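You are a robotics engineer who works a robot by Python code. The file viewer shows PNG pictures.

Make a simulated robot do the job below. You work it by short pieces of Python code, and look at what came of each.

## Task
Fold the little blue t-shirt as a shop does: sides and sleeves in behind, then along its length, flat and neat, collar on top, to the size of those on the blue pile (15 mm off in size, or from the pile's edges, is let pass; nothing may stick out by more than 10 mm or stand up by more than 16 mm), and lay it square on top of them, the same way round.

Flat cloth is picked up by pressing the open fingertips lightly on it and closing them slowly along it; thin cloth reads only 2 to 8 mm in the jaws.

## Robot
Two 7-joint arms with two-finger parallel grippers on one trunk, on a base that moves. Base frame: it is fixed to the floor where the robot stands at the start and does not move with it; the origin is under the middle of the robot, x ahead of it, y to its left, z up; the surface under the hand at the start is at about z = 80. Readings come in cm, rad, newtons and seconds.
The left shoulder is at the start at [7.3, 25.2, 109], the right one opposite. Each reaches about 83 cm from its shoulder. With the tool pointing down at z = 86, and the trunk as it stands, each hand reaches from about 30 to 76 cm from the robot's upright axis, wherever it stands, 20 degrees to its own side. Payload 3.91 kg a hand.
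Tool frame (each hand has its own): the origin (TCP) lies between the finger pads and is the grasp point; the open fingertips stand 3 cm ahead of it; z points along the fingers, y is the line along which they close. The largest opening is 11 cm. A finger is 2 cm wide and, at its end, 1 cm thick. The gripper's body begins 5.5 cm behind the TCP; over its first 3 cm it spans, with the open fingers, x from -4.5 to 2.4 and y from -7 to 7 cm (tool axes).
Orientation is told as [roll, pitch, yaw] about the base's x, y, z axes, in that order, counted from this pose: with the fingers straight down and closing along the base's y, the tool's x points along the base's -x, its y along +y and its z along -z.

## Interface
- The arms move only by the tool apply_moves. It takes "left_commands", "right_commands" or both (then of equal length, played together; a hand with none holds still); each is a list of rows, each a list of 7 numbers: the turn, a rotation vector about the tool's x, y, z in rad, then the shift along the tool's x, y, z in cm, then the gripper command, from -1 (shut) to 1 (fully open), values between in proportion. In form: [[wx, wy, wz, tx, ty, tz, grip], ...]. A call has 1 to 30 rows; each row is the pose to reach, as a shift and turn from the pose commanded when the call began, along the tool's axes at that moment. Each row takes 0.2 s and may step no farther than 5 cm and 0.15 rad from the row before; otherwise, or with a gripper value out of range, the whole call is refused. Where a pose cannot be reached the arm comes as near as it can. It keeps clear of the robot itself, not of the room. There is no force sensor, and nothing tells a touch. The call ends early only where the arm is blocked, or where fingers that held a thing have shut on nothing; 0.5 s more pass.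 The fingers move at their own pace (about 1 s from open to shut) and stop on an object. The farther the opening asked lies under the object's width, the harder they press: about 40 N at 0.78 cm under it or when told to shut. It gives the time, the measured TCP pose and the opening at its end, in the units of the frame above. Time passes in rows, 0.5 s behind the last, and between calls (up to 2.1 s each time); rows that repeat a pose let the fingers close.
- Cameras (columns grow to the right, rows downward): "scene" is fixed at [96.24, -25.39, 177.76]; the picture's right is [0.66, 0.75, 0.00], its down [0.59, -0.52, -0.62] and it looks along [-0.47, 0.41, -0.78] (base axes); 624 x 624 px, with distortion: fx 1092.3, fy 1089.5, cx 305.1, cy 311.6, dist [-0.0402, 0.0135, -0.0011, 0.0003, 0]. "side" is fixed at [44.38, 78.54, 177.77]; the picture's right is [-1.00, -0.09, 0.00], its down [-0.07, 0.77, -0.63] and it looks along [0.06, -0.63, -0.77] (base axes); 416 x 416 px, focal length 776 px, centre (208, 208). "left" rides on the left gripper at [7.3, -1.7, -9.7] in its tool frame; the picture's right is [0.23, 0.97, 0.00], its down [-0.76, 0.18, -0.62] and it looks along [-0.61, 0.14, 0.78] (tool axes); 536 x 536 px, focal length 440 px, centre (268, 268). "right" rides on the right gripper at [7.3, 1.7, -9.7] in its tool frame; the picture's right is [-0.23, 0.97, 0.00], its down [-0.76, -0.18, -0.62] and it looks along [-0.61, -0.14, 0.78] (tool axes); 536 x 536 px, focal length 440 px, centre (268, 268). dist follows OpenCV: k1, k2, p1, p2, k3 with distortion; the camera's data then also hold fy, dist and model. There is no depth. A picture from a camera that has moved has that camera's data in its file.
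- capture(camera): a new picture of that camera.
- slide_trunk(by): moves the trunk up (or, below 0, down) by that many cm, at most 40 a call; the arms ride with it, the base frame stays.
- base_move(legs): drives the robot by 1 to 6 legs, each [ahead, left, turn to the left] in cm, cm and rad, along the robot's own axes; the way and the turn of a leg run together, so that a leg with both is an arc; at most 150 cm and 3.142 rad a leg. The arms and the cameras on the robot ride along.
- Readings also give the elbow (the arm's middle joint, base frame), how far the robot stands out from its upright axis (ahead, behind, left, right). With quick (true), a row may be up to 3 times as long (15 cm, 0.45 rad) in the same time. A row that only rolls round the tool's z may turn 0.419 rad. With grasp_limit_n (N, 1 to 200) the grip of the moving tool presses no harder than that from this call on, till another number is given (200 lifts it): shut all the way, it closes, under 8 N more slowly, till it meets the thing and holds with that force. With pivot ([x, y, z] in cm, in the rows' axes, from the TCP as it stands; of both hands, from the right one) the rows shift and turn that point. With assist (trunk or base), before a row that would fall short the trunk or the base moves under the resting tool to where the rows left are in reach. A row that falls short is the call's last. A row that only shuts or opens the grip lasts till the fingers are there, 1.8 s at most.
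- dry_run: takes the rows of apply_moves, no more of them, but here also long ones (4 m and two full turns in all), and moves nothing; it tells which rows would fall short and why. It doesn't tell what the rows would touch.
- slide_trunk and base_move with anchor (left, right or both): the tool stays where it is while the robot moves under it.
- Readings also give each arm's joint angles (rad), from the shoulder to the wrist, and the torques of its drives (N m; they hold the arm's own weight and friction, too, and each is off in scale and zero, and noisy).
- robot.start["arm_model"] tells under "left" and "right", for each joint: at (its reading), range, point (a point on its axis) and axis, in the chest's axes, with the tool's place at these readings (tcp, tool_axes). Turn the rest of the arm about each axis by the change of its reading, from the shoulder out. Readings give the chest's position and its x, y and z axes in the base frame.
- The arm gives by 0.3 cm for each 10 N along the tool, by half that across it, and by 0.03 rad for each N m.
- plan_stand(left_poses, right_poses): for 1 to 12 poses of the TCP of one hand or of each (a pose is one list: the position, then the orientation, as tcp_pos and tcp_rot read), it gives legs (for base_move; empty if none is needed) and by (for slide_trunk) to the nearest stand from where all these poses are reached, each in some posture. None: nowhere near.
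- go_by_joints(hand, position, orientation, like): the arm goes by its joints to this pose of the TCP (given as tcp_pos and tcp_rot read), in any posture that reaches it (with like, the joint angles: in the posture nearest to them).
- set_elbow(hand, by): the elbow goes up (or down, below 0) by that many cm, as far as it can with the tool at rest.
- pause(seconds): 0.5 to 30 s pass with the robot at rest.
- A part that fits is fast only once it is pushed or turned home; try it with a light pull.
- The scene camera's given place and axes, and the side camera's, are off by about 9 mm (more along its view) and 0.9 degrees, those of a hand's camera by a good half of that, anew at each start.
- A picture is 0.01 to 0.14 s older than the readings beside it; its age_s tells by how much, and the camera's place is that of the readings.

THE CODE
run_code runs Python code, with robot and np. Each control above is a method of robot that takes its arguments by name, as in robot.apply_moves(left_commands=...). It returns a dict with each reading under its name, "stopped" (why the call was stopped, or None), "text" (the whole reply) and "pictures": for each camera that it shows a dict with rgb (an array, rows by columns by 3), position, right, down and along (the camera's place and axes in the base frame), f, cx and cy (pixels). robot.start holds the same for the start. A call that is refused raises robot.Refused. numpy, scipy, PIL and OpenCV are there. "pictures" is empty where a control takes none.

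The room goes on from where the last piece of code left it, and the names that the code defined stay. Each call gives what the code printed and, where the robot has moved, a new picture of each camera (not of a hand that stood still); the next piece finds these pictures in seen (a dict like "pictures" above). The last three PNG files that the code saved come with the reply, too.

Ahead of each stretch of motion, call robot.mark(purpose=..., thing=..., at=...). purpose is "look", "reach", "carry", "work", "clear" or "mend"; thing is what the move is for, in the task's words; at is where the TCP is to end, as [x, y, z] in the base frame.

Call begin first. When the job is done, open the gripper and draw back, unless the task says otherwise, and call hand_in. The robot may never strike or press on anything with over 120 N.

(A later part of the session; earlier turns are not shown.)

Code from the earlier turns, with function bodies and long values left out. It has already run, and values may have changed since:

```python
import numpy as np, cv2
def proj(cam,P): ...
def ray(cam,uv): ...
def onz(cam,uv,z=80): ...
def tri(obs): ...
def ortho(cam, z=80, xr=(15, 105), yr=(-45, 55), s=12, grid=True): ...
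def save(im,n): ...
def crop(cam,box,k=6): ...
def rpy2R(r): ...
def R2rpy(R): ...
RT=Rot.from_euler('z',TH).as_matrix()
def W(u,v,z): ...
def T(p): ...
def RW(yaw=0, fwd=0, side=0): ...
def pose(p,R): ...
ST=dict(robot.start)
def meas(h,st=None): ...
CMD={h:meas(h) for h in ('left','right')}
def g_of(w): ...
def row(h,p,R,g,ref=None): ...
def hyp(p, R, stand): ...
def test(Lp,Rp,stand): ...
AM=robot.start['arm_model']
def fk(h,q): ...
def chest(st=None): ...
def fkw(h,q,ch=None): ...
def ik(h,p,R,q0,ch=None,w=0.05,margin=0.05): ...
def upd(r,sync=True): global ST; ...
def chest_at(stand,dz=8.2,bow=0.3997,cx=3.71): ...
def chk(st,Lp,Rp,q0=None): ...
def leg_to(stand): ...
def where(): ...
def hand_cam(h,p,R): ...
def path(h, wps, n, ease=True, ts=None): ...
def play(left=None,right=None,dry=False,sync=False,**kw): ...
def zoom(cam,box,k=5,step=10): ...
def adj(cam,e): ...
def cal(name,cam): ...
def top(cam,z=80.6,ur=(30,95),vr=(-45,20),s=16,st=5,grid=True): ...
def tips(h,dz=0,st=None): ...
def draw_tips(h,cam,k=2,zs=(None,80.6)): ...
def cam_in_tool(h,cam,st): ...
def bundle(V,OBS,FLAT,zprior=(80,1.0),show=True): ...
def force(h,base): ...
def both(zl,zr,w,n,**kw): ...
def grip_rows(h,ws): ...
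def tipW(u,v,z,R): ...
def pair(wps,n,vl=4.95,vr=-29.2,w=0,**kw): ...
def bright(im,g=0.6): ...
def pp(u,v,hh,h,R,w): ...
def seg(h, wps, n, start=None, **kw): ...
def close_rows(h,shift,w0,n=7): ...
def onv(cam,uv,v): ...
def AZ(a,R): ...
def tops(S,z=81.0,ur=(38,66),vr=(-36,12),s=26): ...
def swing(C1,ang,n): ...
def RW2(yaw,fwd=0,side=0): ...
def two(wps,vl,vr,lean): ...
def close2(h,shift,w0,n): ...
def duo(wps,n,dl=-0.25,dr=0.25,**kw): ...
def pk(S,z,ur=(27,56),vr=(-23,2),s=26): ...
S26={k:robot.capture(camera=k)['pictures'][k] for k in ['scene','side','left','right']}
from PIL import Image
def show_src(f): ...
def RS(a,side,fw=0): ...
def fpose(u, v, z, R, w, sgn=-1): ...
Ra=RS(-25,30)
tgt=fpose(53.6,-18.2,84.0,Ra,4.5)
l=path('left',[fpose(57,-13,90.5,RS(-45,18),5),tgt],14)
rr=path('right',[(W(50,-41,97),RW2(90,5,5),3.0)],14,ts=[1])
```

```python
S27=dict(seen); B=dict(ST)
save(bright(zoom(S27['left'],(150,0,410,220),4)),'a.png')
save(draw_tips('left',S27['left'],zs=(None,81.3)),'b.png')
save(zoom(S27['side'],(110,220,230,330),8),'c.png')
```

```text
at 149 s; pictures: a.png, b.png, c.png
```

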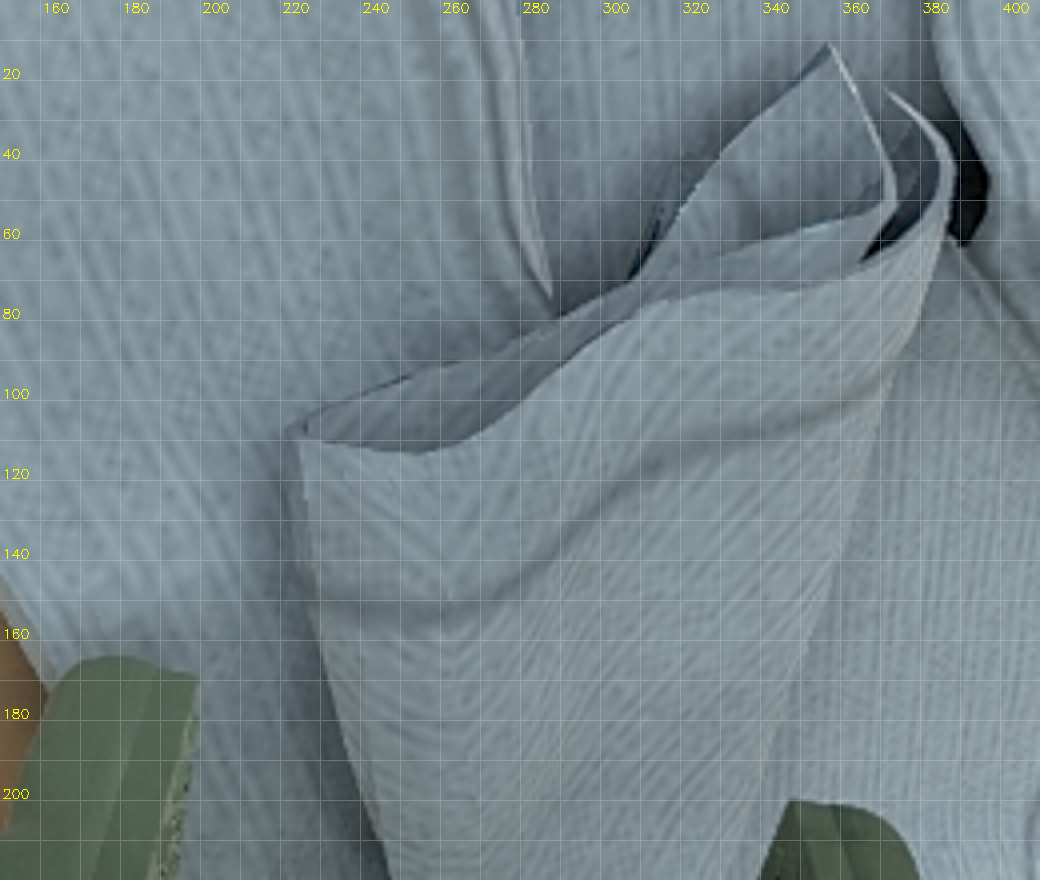

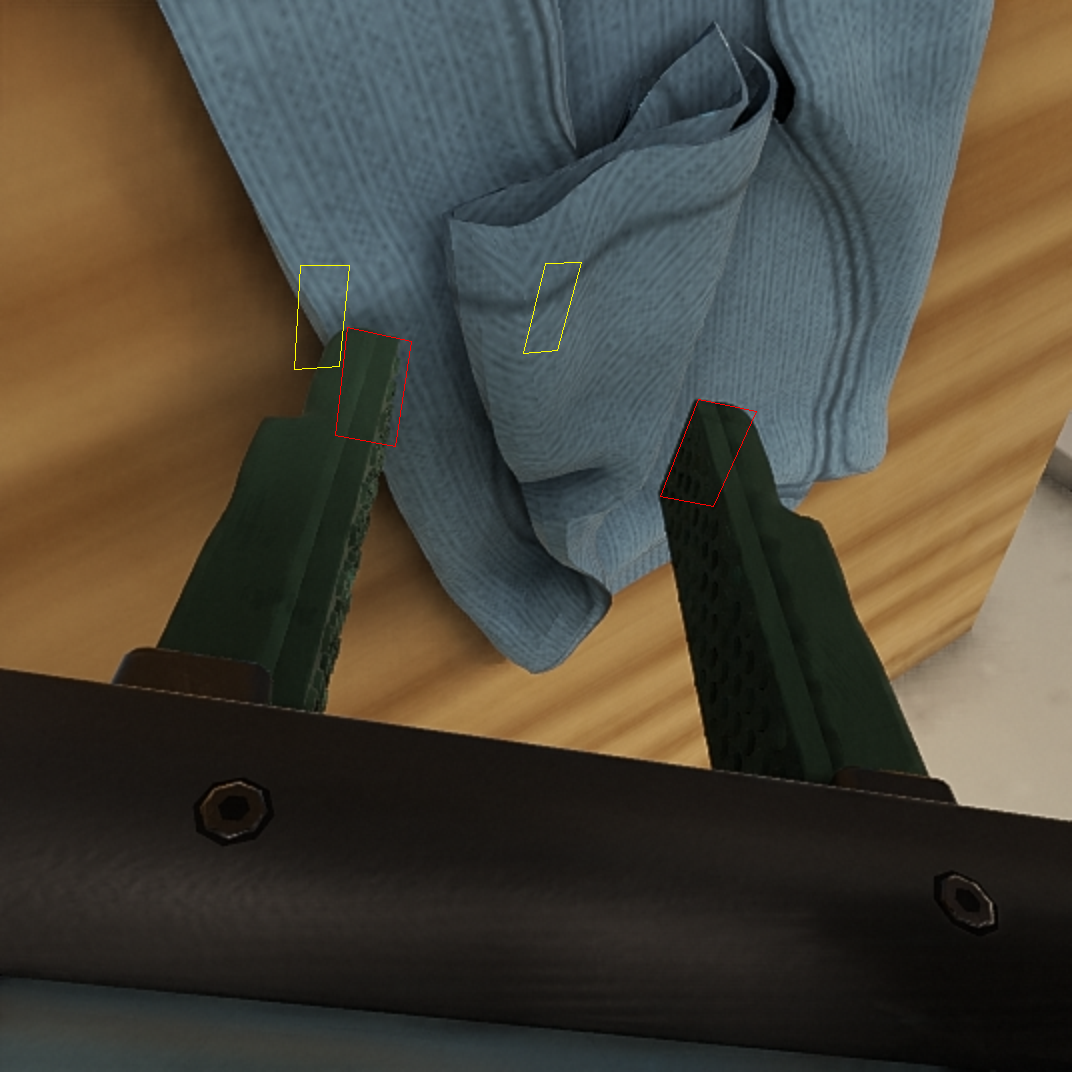

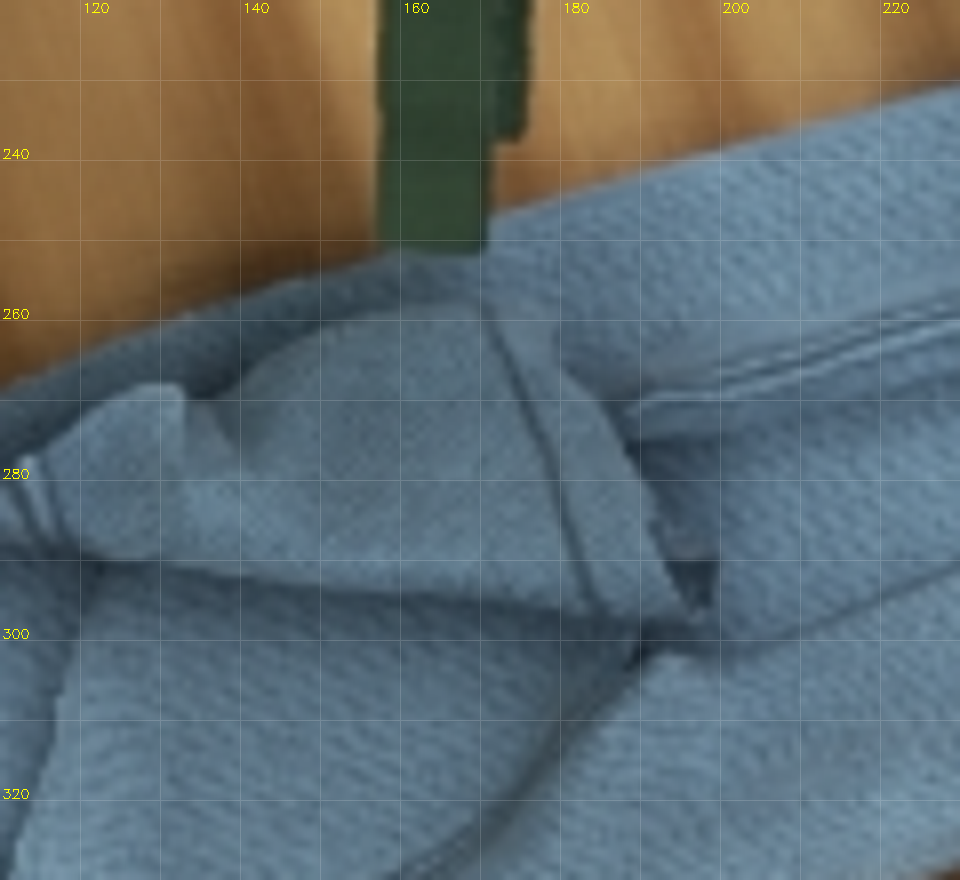

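```python
cl=cal('left',S27['left']); cr=cal('right',S26['right']); cs=cal('scene',S26['scene']); cd=cal('side',S27['side'])
for name,obs in {'A':[(cl,(221,107)),(cr,(345.5,233)),(cs,(283.5,490))],'A lr':[(cl,(221,107)),(cr,(345.5,233))],'A rs':[(cs,(283.5,490)),(cr,(345.5,233))],
  'hemline edge':[(cl,(226,150)),(cr,(324,233)),(cs,(295,496))],'hinge hemline':[(cl,(370,95)),(cr,(333,305)),(cs,(323,440)),(cd,(185,296))],
  'cuff top':[(cl,(255,113)),(cr,(341,255)),(cs,(293,477))]}.items():
    P,e=tri(obs); print(name,T(P).round(2),np.round(e,2))
# fingertip of the left hand as the fixed cameras see it
for k,c in (('side',cd),('scene',cal('scene',S27['scene']))):
    print(k,[proj(c,q).round(0).tolist() for q in tips('left')])
print([T(q.mean(0)).round(2) for q in tips('left')])
save(zoom(S27['scene'],(270,410,370,510),8),'a.png')
save(zoom(S27['right'],(220,310,370,400),6),'b.png')
print([proj(cal('right',S27['right']),q).round(0).tolist() for q in tips('left')])
```

```text
A [ 53.19 -15.71  81.27] [0.56 0.55 0.21]
A lr [ 53.39 -15.61  80.9 ] [0.54 0.54]
A rs [ 53.4  -16.13  82.25] [0.15 0.15]
hemline edge [ 54.59 -16.07  81.72] [0.55 0.51 0.2 ]
hinge hemline [54.72 -9.22 82.05] [0.68 0.67 0.26 0.32]
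cuff top [ 53.56 -14.51  82.03] [0.73 0.53 0.31]
side [[[161.0, 250.0], [174.0, 251.0], [173.0, 254.0], [160.0, 253.0]], [[165.0, 239.0], [178.0, 240.0], [179.0, 237.0], [166.0, 236.0]]]
scene [[[315.0, 473.0], [301.0, 459.0], [308.0, 451.0], [322.0, 465.0]], [[283.0, 510.0], [269.0, 496.0], [263.0, 503.0], [276.0, 517.0]]]
[array([ 55.53, -14.26,  86.52]), array([ 53.46, -18.73,  83.67])]
[[[281.0, 402.0], [304.0, 405.0], [301.0, 415.0], [279.0, 412.0]], [[293.0, 353.0], [317.0, 357.0], [319.0, 346.0], [296.0, 342.0]]]
at 149 s; pictures: a.png, b.png
```

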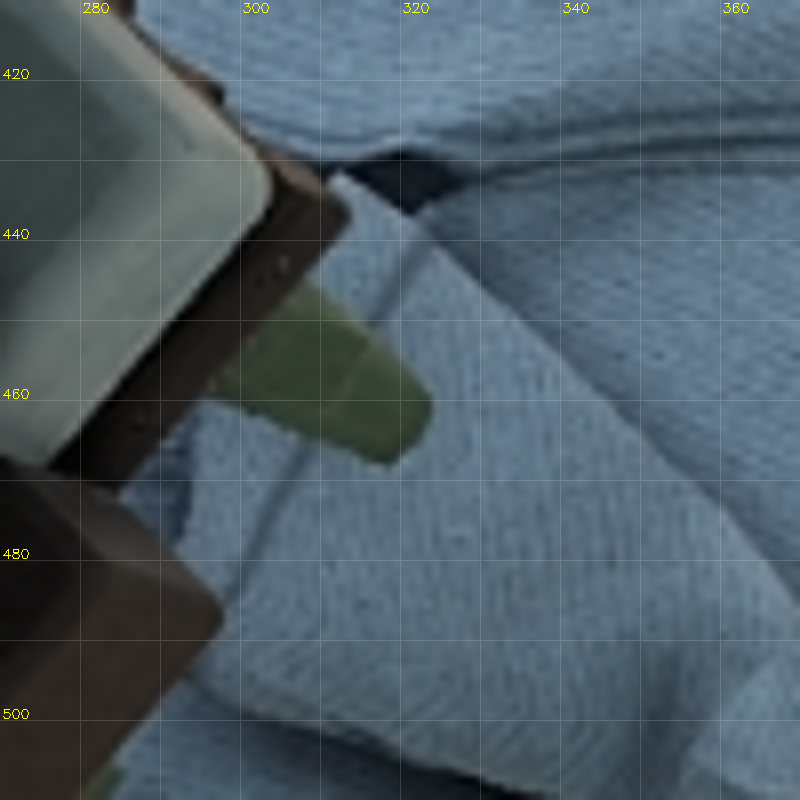

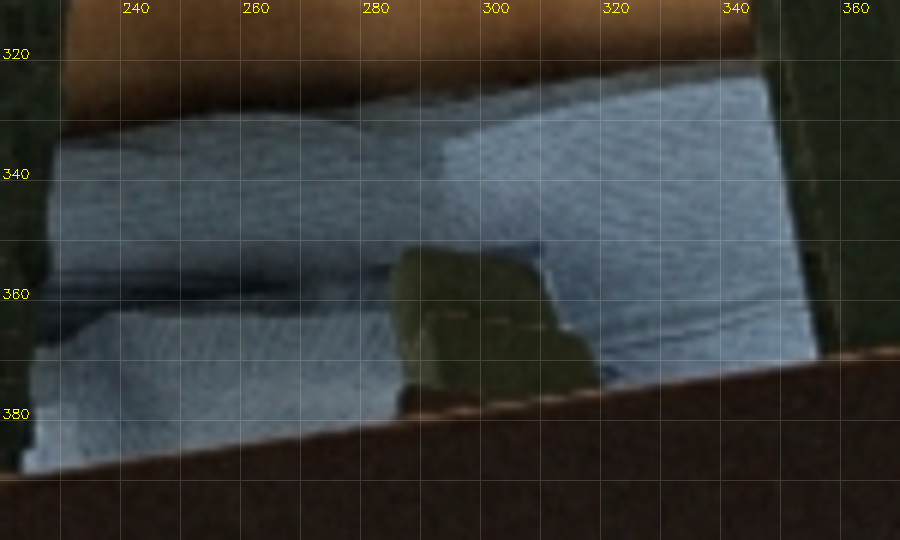

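```python
print(T(onz(cl,(221,107),81.5)),T(onz(cl,(226,150),81.7)),T(onz(cl,(240,200),81.8)))
Rb=RS(-20,10)
t1=fpose(54.2,-16.9,81.0,Rb,4.6)
robot.mark(purpose='mend',thing='doubled-back sleeve of the blue t-shirt',at=[float(x) for x in t1[0]])
l=path('left',[fpose(54.0,-17.3,82.6,RS(-21,14),4.6),t1],7)
r=play(l); where(); print(force('left',B), [T(q.mean(0)).round(2) for q in tips('left')])
```

```text
[ 52.45299653 -16.12312221  81.5       ] [ 54.00112771 -16.41610409  81.7       ] [ 56.43833691 -16.42471041  81.8       ]
stand [  6.1 -10.1] 0.4
left [ 54.92 -15.29  84.36] cmd [ 54.8  -15.26  84.35] z-axis [ 0.06  0.16 -0.98] w 4.58 q [1.6, -0.058, -1.51, 1.223, 1.091, -1.662, 0.925] tq [24.0, -2.17, 5.15, 4.73, 0.01, -0.29, 0.02]
right [ 50.08 -40.96  96.97] cmd [ 50. -41.  97.] z-axis [ 0.09  0.09 -0.99] w 2.97 q [1.759, 1.169, -1.374, 2.079, 1.485, -1.491, -0.668] tq [12.79, 1.36, 5.69, 2.04, 0.11, -0.4, -0.14]
(array([ 1. ,  1.7, -3.3]), np.float64(-3.5)) [array([ 56.04, -12.22,  81.89]), array([ 54.16, -17.38,  80.92])]
at 151 s; pictures: scene, left, side
```

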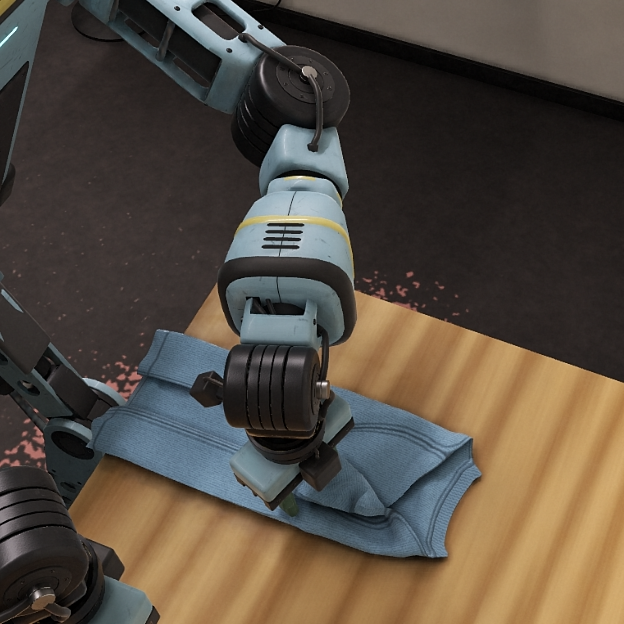

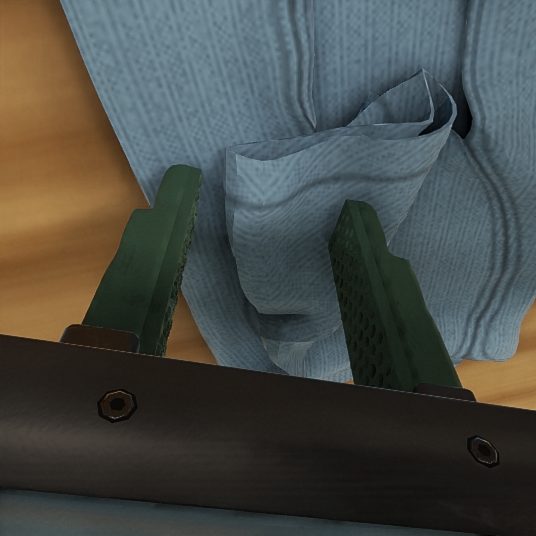

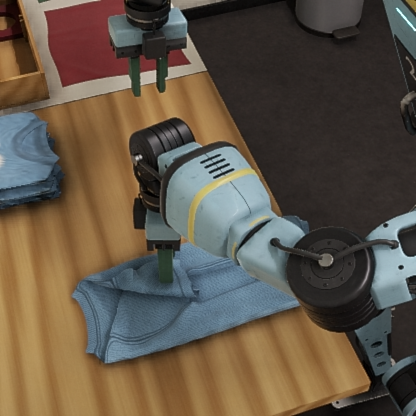

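```python
S28=dict(seen)
c2=cal('left',S28['left'])
for name,obs in {'A':[(cl,(221,107)),(c2,(226,147))],'hinge kink':[(cl,(357,11)),(c2,(423,68))],'flap seam':[(cl,(288,75)),(c2,(315,127))]}.items():
    P,e=tri(obs); print(name,T(P).round(2),np.round(e,2))
save(bright(zoom(S28['left'],(150,50,470,380),3)),'a.png')
save(zoom(S28['side'],(110,220,230,330),8),'b.png')
save(zoom(S28['scene'],(250,450,400,550),6),'c.png')
```

```text
A [ 52.92 -15.86  80.7 ] [0.01 0.01]
hinge kink [51.75 -9.53 80.43] [0.02 0.02]
flap seam [ 52.7  -13.08  80.95] [0.01 0.01]
at 151 s; pictures: a.png, b.png, c.png
```

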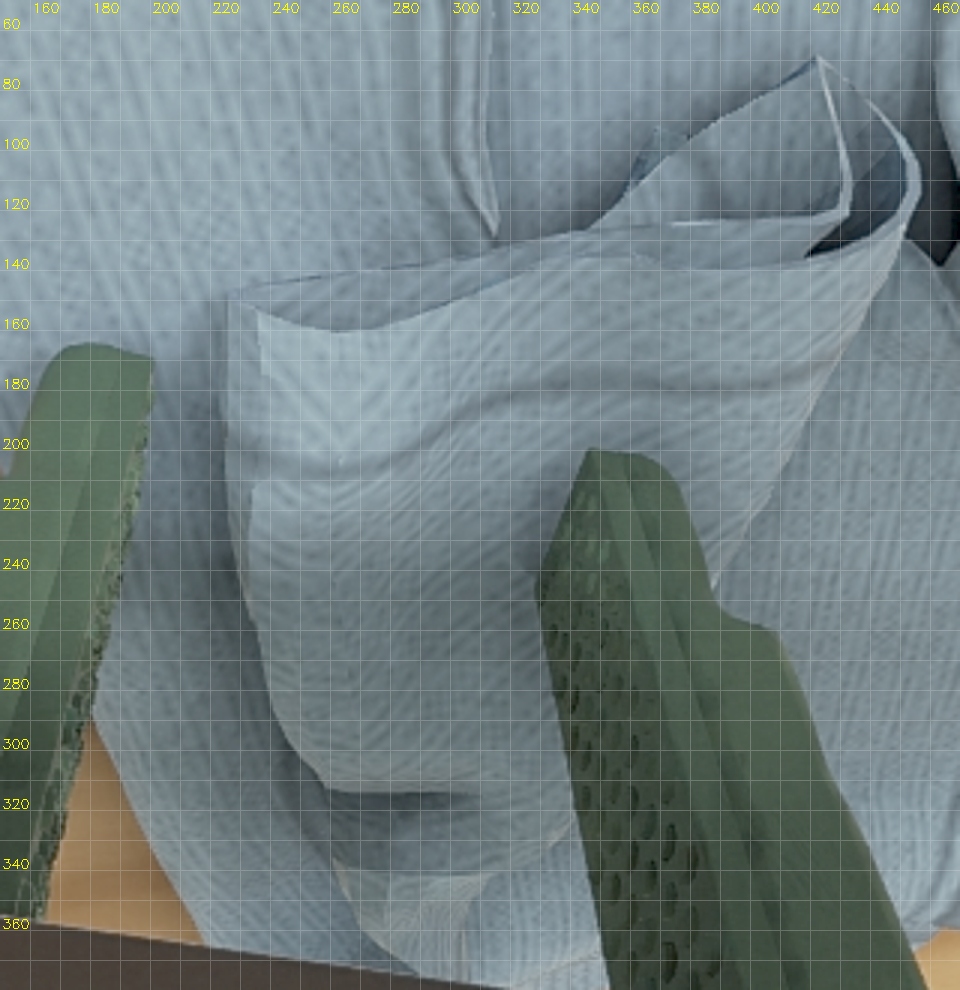

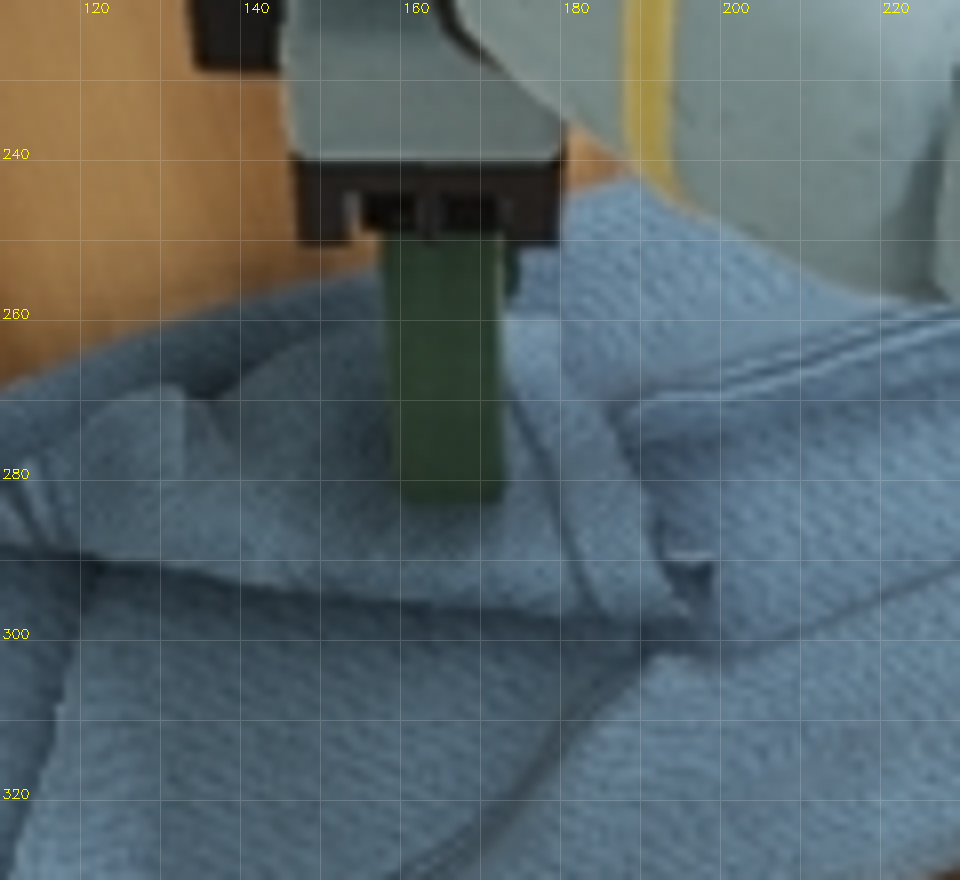

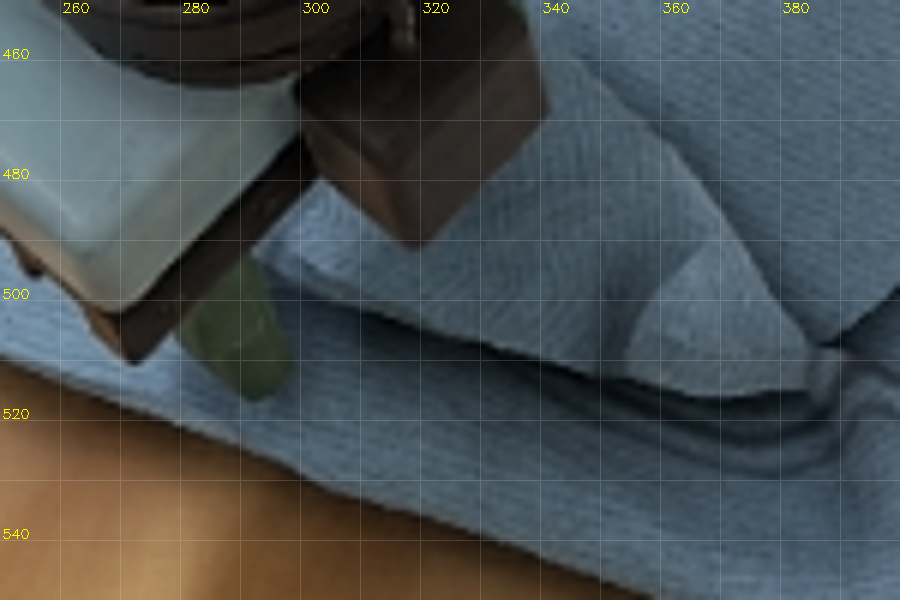

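```python
from scipy.ndimage import uniform_filter, gaussian_filter
def rect(cam,z,ur,vr,s):
    us=np.arange(ur[1],ur[0],-1/s); vs=np.arange(vr[1],vr[0],-1/s)
    U,V=np.meshgrid(us,vs,indexing='ij')
    P=np.stack([U,V,np.full_like(U,z)],-1).reshape(-1,3)@RT.T
    uv=proj(cam,P).reshape(*U.shape,2).astype(np.float32)
    g=cam['rgb'].astype(np.float32)
    im=cv2.remap(g,uv[...,0],uv[...,1],cv2.INTER_LINEAR,borderValue=0)
    return im,us,vs
def sweep(c1,c2,ur,vr,zr,s=20,win=21):
    sc=[]
    for z in zr:
        a,us,vs=rect(c1,z,ur,vr,s); b,_,_=rect(c2,z,ur,vr,s)
        ok=(a[...,2]>a[...,0]+8)&(b[...,2]>b[...,0]+8)&(a[...,2]>a[...,1])&(b[...,2]>b[...,1])
        a=np.log(a.mean(2)+5); b=np.log(b.mean(2)+5)
        a=gaussian_filter(a,0.7)-gaussian_filter(a,3); b=gaussian_filter(b,0.7)-gaussian_filter(b,3)
        a*=ok; b*=ok
        n=uniform_filter(a*b,win)/np.sqrt(uniform_filter(a*a,win)*uniform_filter(b*b,win)+1e-12)
        sc.append(n*ok)
    sc=np.array(sc); return zr[sc.argmax(0)],sc.max(0),us,vs
print(np.allclose(W(1,2,3),RT@[1,2,3]))
Z,C,us,vs=sweep(cl,c2,(48,62),(-20,-6),np.arange(79.6,83.5,0.04))
np.set_printoptions(linewidth=220)
print('      '+' '.join('%5.1f'%v for v in vs[10::10]))
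for i in range(10,len(us),15): print('%5.1f '%us[i]+' '.join(('%5.1f'%Z[i,j] if C[i,j]>0.55 else '    .') for j in range(10,len(vs),10)))
```

```text
True
       -6.5  -7.0  -7.5  -8.0  -8.5  -9.0  -9.5 -10.0 -10.5 -11.0 -11.5 -12.0 -12.5 -13.0 -13.5 -14.0 -14.5 -15.0 -15.5 -16.0 -16.5 -17.0 -17.5 -18.0 -18.5 -19.0 -19.5
 61.5  80.2  80.2  80.2     .     .     .     .     .     .     .     .     .     .  82.2     .     .     .     .  82.3     .  80.8     .  81.1  81.1     .     .     .
 60.8  80.2  80.2  80.2  80.2     .     .     .     .     .     .     .     .     .  82.4  82.4  82.3  81.6     .     .     .  80.9  81.0  81.2  81.2     .     .     .
 60.0  80.2  80.2  80.2  80.2  80.2     .     .     .     .     .     .     .     .     .     .  82.1  82.1  82.1     .     .     .  81.1  81.2  80.5  80.4     .     .
 59.3  80.2  80.2  80.2  80.2  80.2  80.3     .     .     .     .     .     .     .     .     .  82.2  82.2  82.4  82.4  82.3     .  81.2  81.3     .  80.6     .     .
 58.5  80.2  80.2  80.2  80.2  80.2  80.3     .     .     .     .     .     .     .     .     .     .  82.6  82.6  82.7  81.8     .     .  81.3     .  80.6     .     .
 57.8  80.2  80.2  80.2  80.2  80.3     .     .     .     .     .     .     .     .     .     .     .     .  83.2  83.2  81.8  81.8     .  81.3     .     .     .     .
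 57.0  80.4  80.3  80.2  80.3  80.3     .  82.8     .     .     .     .     .     .     .     .     .     .     .     .  81.8     .     .     .  80.5     .     .     .
 56.3  80.8  82.8  80.3  80.3     .  82.8  82.8     .     .     .     .     .     .     .     .     .     .     .     .  81.6  81.6  81.4     .     .     .     .     .
 55.5  81.0  80.9  80.8     .     .     .  81.4  81.5  80.6     .     .     .     .     .     .     .     .     .  80.7  81.6  81.6  81.8     .     .     .     .     .
 54.8  81.2  81.1  80.8  80.9     .  81.4  81.5  81.5  81.8  82.0  81.3     .     .     .     .     .     .     .  81.7  81.4  81.4     .     .     .     .     .     .
 54.0  81.2  81.2  81.0  81.1     .  81.4  81.5  81.4  81.8  81.9  82.0  82.2  82.5  82.7     .  83.0  83.0  80.3  81.6  81.3  81.3     .     .     .  80.8     .     .
 53.3  80.8  81.0  80.9  81.1     .  81.5  81.5  81.5  80.9  81.2  80.7  80.7  83.2  83.3  83.0  83.0  82.0  80.4  81.2     .  80.8     .     .  80.8  80.8     .     .
 52.5     .     .     .  80.6  80.6  80.8  81.4  81.4  80.4  80.6  80.7  80.8  80.9  81.0  81.0  81.0  80.4  80.4  80.3  80.4  80.4  80.5  80.6  80.7  80.7     .     .
 51.8     .     .     .     .  83.3     .     .     .     .  80.5  80.0  80.1  80.8  81.0  81.0  81.0  80.4  80.4  80.3  80.4  80.4  80.5  80.6  80.6  80.7     .     .
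 51.0     .     .     .     .     .     .     .     .     .     .     .     .     .  81.0  81.0  81.0  80.6  80.4  80.4  80.4  80.4  80.5  80.6  80.7  80.7     .     .
 50.3     .     .     .     .     .     .     .     .     .     .     .     .     .     .     .     .     .     .     .  80.4  80.5  80.5  80.6  80.7  80.7  80.7     .
 49.5     .     .     .     .     .     .     .     .     .     .     .     .     .     .     .     .     .     .     .     .     .  80.5  79.9  79.6  80.7  80.7     .
 48.8     .     .     .     .     .     .     .     .     .     .     .     .     .     .     .     .     .     .  83.5  83.3  83.5  83.4  82.6  81.3  80.8  80.6     .
at 151 s; pictures: none, as the robot has not moved
```

```python
t2=fpose(54.3,-16.75,80.55,Rb,4.6)
n_=RT@np.array([np.sin(np.radians(20)),np.cos(np.radians(20)),0])
rows=[(t2[0],Rb,g_of(4.6))]*2
N=7
for i in range(1,N+1):
    s=min(1,(i+0.5)/N)
    rows.append((t2[0]-0.8*s*n_+np.array([0,0,0.12*s]),Rb,g_of(4.6*(1-i/N))))
rows.append(rows[-1])
r=play(rows); where(); print(force('left',B))
```

```text
stand [  6.1 -10.1] 0.4
left [ 54.72 -15.86  83.98] cmd [ 54.62 -15.86  84.02] z-axis [ 0.06  0.16 -0.99] w 0.38 q [1.592, -0.075, -1.511, 1.206, 1.084, -1.655, 0.925] tq [24.34, -2.78, 5.08, 3.89, -0.06, -0.2, 0.02]
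right [ 50.07 -40.96  96.96] cmd [ 50. -41.  97.] z-axis [ 0.09  0.09 -0.99] w 2.97 q [1.759, 1.169, -1.374, 2.079, 1.485, -1.491, -0.668] tq [12.22, 1.65, 5.71, 2.27, 0.13, -0.39, -0.09]
(array([ 0.1,  2.1, -2.7]), np.float64(-3.4))
at 154 s; pictures: scene, left, side
```

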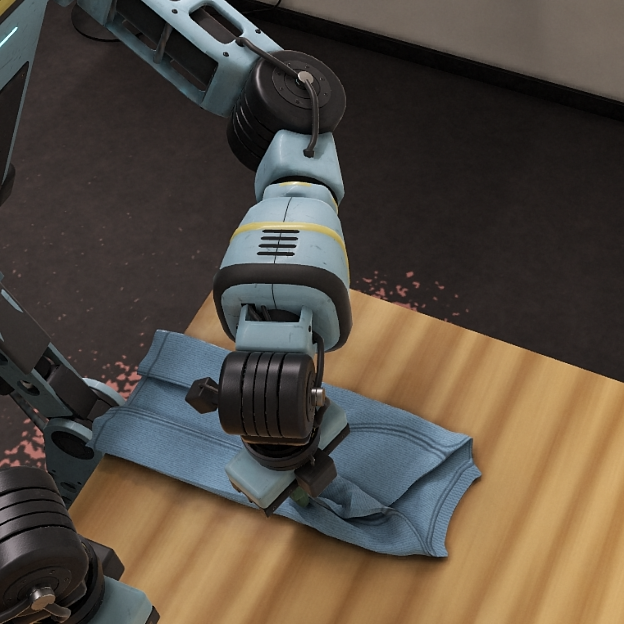

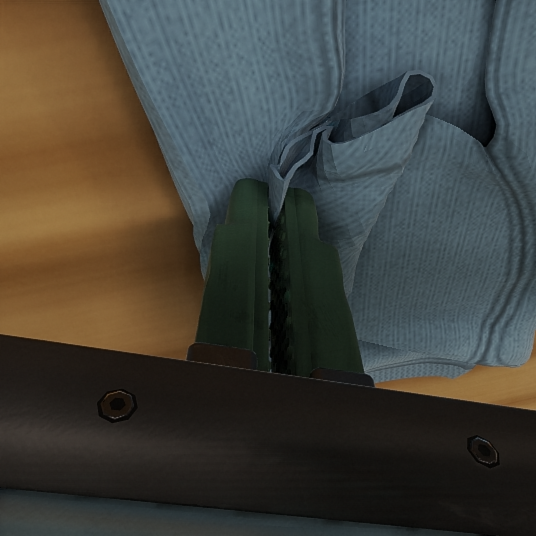

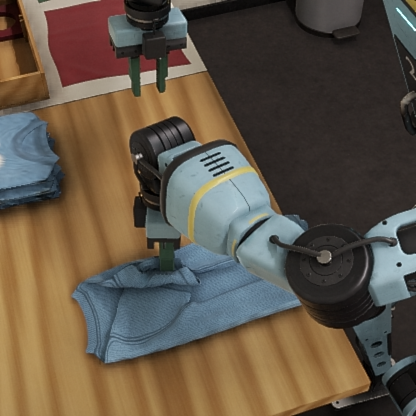

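```python
S29=dict(seen)
def lp(u,v,z,R,w=0): return (tipW(u,v,z,R),R,w)
print(T(CMD['left'][0]+3*CMD['left'][1][:,2]))
wp=[lp(55.6,-14.8,84.0,RS(-20,8)),lp(59.5,-16.5,88.6,RS(-20,3))]
robot.mark(purpose='mend',thing='sleeve of the blue t-shirt',at=[float(x) for x in wp[-1][0]])
r=play(path('left',wp,8)); where()
```

```text
[ 54.80107929 -15.37329597  81.06939081]
stand [  6.1 -10.1] 0.4
left [ 59.48 -16.69  91.6 ] cmd [ 59.45 -16.65  91.6 ] z-axis [ 0.02  0.05 -1.  ] w 0.38 q [1.717, -0.099, -1.381, 1.061, 1.206, -1.667, 0.771] tq [26.62, -1.16, 4.56, 4.93, -0.02, 0.06, 0.04]
right [ 50.08 -40.97  96.96] cmd [ 50. -41.  97.] z-axis [ 0.09  0.09 -0.99] w 2.97 q [1.761, 1.169, -1.374, 2.08, 1.487, -1.491, -0.668] tq [11.9, 1.69, 5.62, 2.33, 0.13, -0.33, -0.08]
at 156 s; pictures: scene, left, side
```

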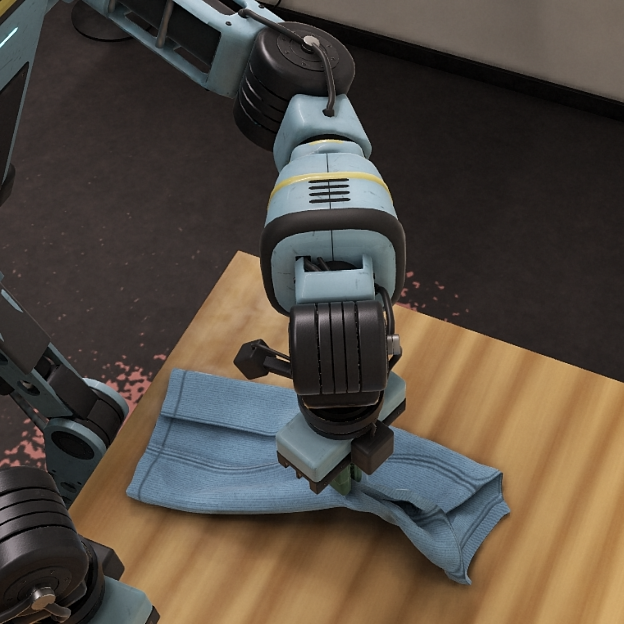

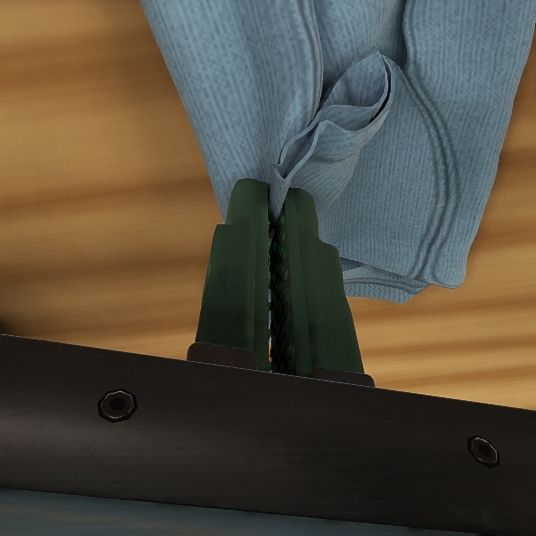

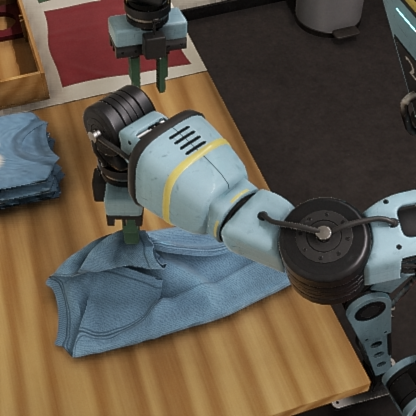

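```python
S30=dict(seen)
save(bright(crop(S30['scene'],(250,400,530,600),4)),'a.png')
save(bright(crop(S30['side'],(30,190,300,370),4)),'b.png')
save(np.hstack([bright(crop(S29['left'],(180,30,460,300),3)),bright(crop(S30['left'],(180,30,460,300),3))]),'c.png')
```

```text
at 156 s; pictures: a.png, b.png, c.png
```

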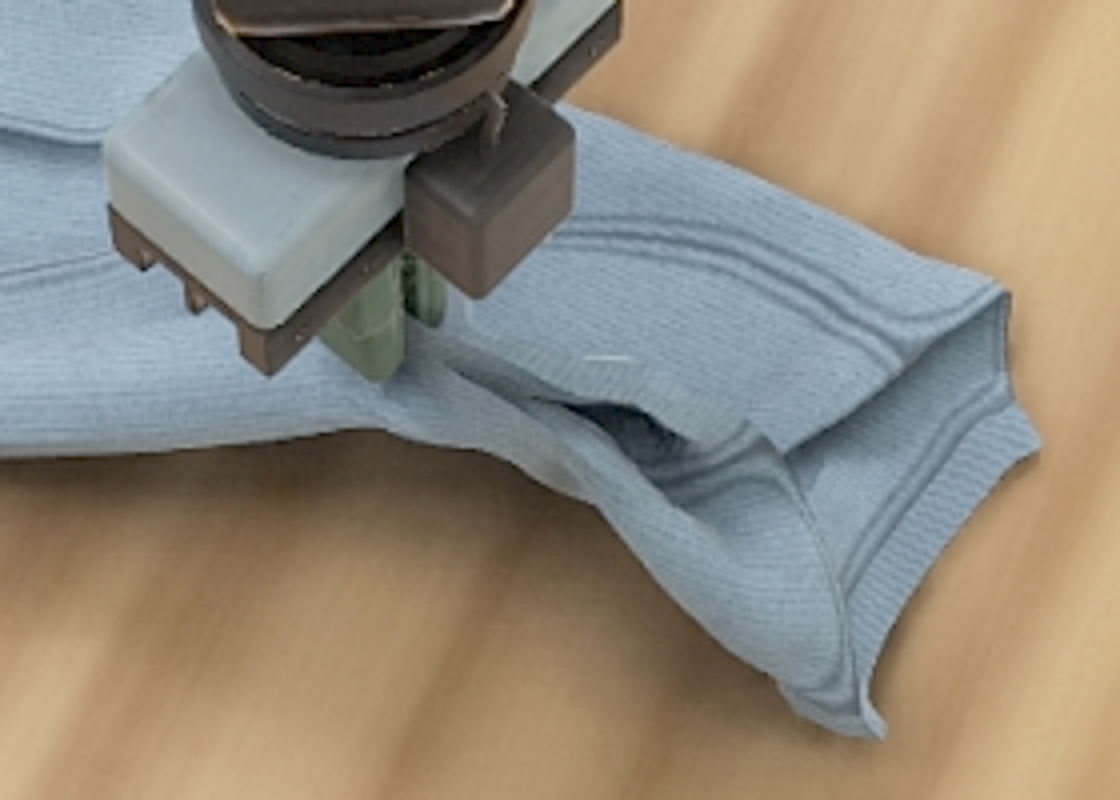

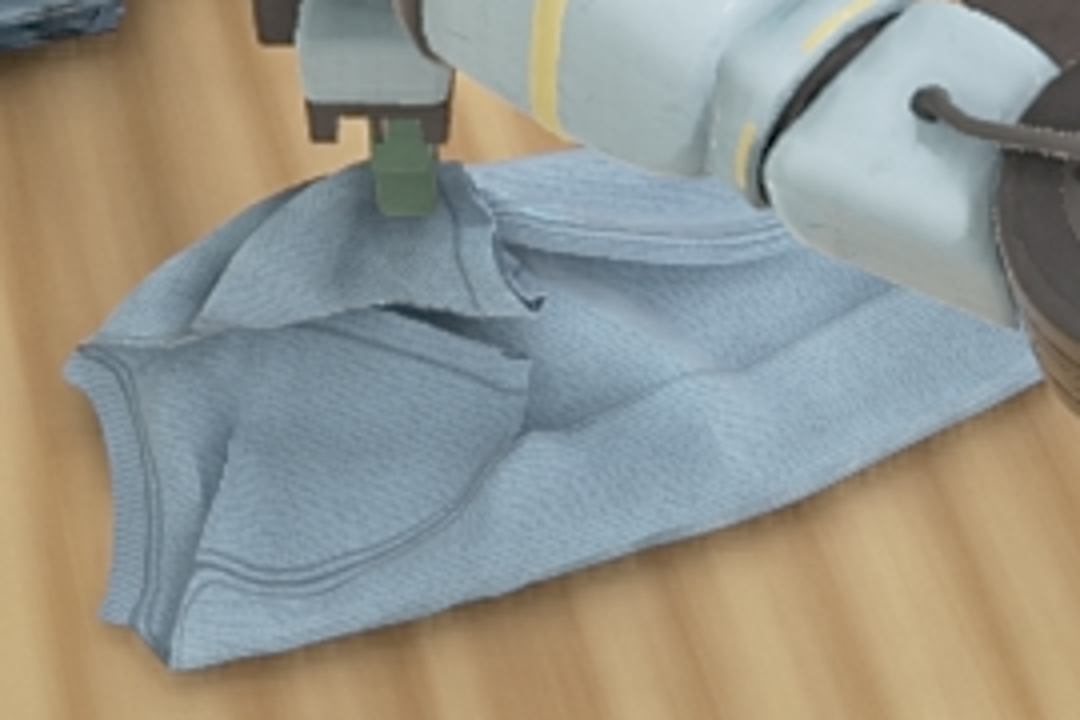

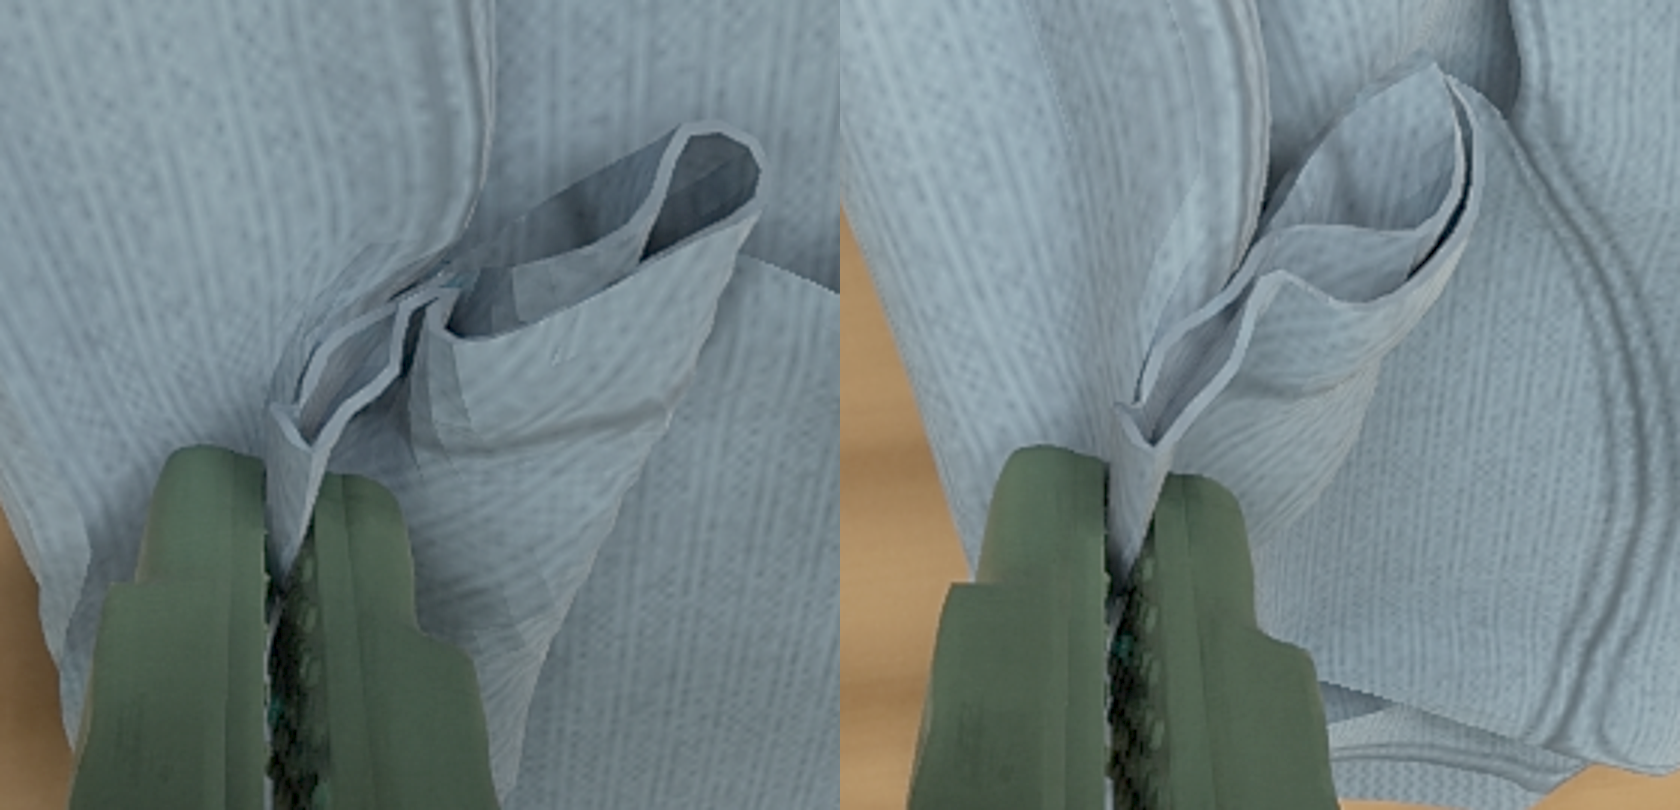

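```python
save(pk(S30,81.0,(33,80),(-26,2),20),'a.png')
cs=cal('scene',S30['scene']); cd=cal('side',S30['side'])
for nm,uv in {'hemR':(126,494),'hemL':(171,369),'collarR':(470,584),'collarL':(510,511),'shL':(502,472)}.items(): print(nm,T(onz(cs,uv,80.7)).round(1))
save(crop(S30['scene'],(110,350,390,540),4),'b.png')
```

```text
hemR [ 38.8 -22.1  80.7]
hemL [35.6 -6.8 80.7]
collarR [ 73.2 -17.2  80.7]
collarL [74.3 -8.3 80.7]
shL [72.2 -4.4 80.7]
at 156 s; pictures: a.png, b.png
```

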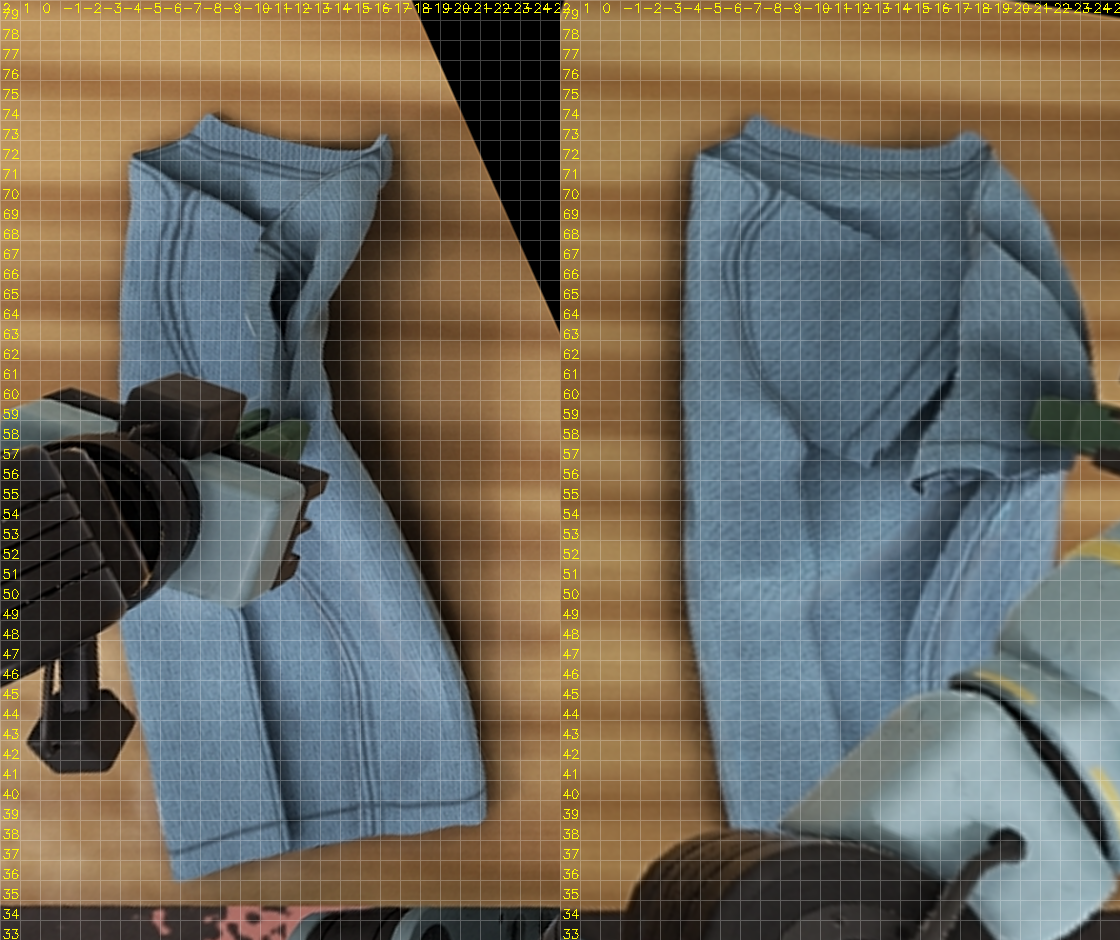

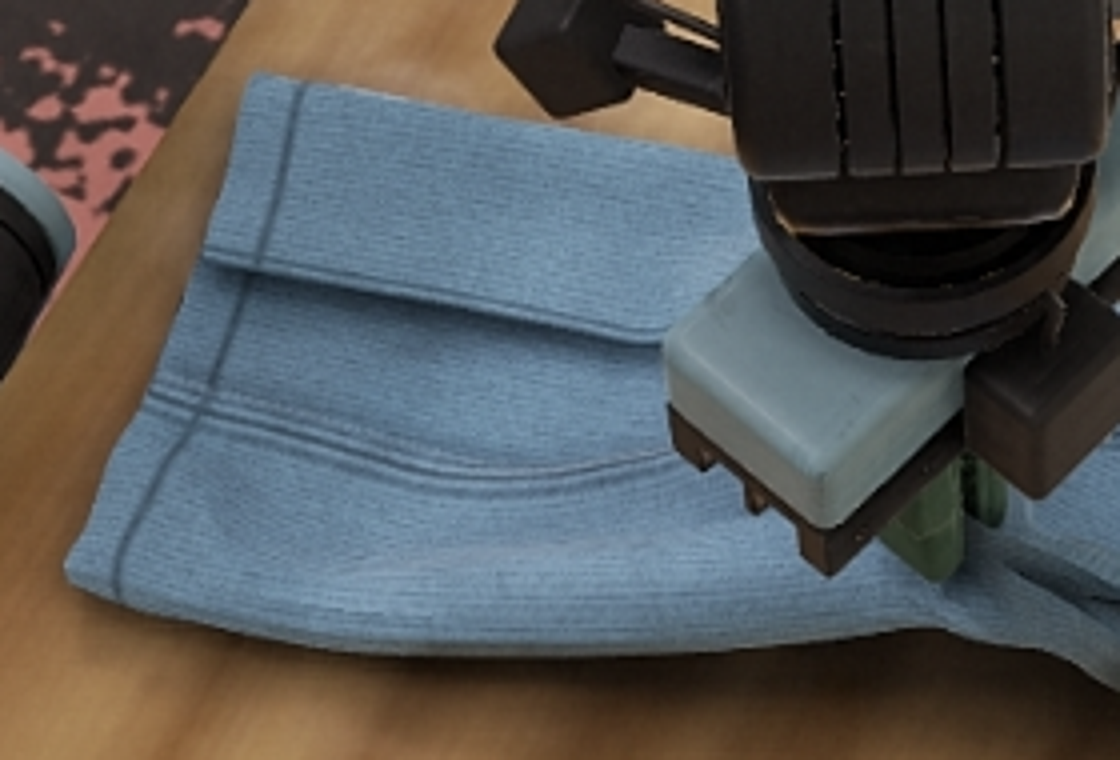

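```python
Rc=RS(-20,14)
wp=[lp(59.2,-17.6,85.0,RS(-20,9)),lp(59.0,-17.4,82.1,Rc)]
robot.mark(purpose='mend',thing='sleeve of the blue t-shirt',at=[float(x) for x in wp[-1][0]])
r=play(path('left',wp,8)); where()
S31={k:robot.capture(camera=k)['pictures'][k] for k in ['scene','side','left']}
p0=CMD['left'][0]
rows=[(p0+Rc[:,1]*(w-0.38)/2,Rc,g_of(w)) for w in (1.3,2.2,3.0,3.0)]
r=play(rows); where()
save(np.hstack([S31['scene']['rgb'][250:,:],np.array(Image.fromarray(S31['left']['rgb']).resize((374,374)))]),'a.png')
```

```text
stand [  6.1 -10.1] 0.4
left [ 58.85 -18.14  85.02] cmd [ 58.75 -18.08  85.01] z-axis [ 0.08  0.23 -0.97] w 0.35 q [1.649, -0.264, -1.52, 0.84, 1.072, -1.635, 0.766] tq [24.76, -2.55, 3.82, 3.69, -0.13, -0.24, 0.14]
right [ 50.08 -40.98  96.97] cmd [ 50. -41.  97.] z-axis [ 0.09  0.09 -0.99] w 2.97 q [1.761, 1.169, -1.374, 2.08, 1.487, -1.491, -0.668] tq [12.37, 2.13, 6.01, 2.37, 0.14, -0.36, -0.13]
stand [  6.1 -10.1] 0.4
left [ 59.3  -16.9   85.36] cmd [ 59.19 -16.89  85.33] z-axis [ 0.08  0.23 -0.97] w 2.97 q [1.655, -0.222, -1.511, 0.887, 1.073, -1.644, 0.764] tq [25.3, -1.89, 3.74, 3.63, -0.05, -0.29, -0.04]
right [ 50.08 -40.98  96.96] cmd [ 50. -41.  97.] z-axis [ 0.09  0.09 -0.99] w 2.97 q [1.761, 1.169, -1.374, 2.08, 1.487, -1.491, -0.668] tq [12.3, 1.84, 5.69, 2.15, 0.16, -0.41, -0.07]
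at 159 s; pictures: scene, left, side, a.png
```

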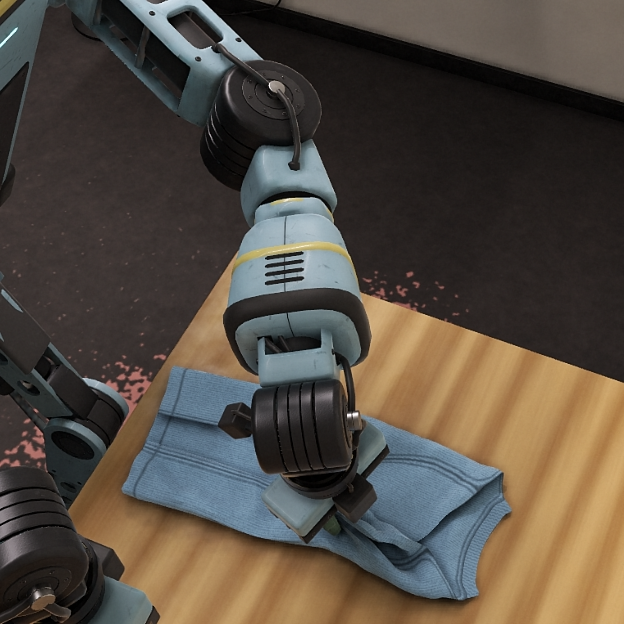

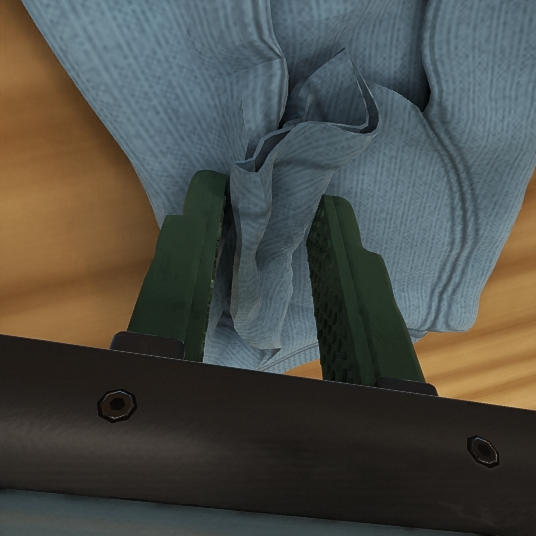

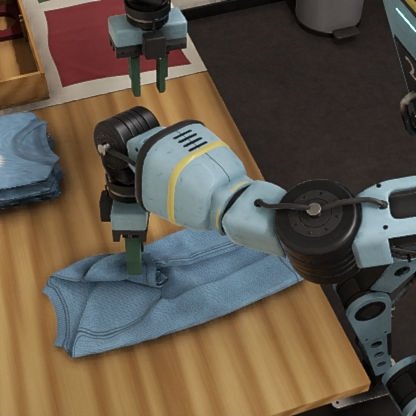

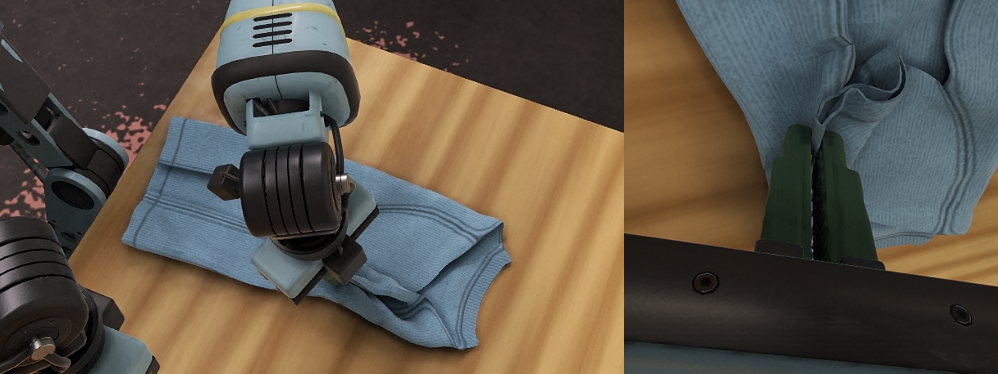

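```python
S32=dict(seen)
save(bright(zoom(S32['left'],(160,20,440,380),3)),'a.png')
save(bright(crop(S32['scene'],(270,450,520,620),4)),'b.png')
save(pk(S32,81.0,(33,80),(-26,2),20),'c.png')
```

```text
at 159 s; pictures: a.png, b.png, c.png
```

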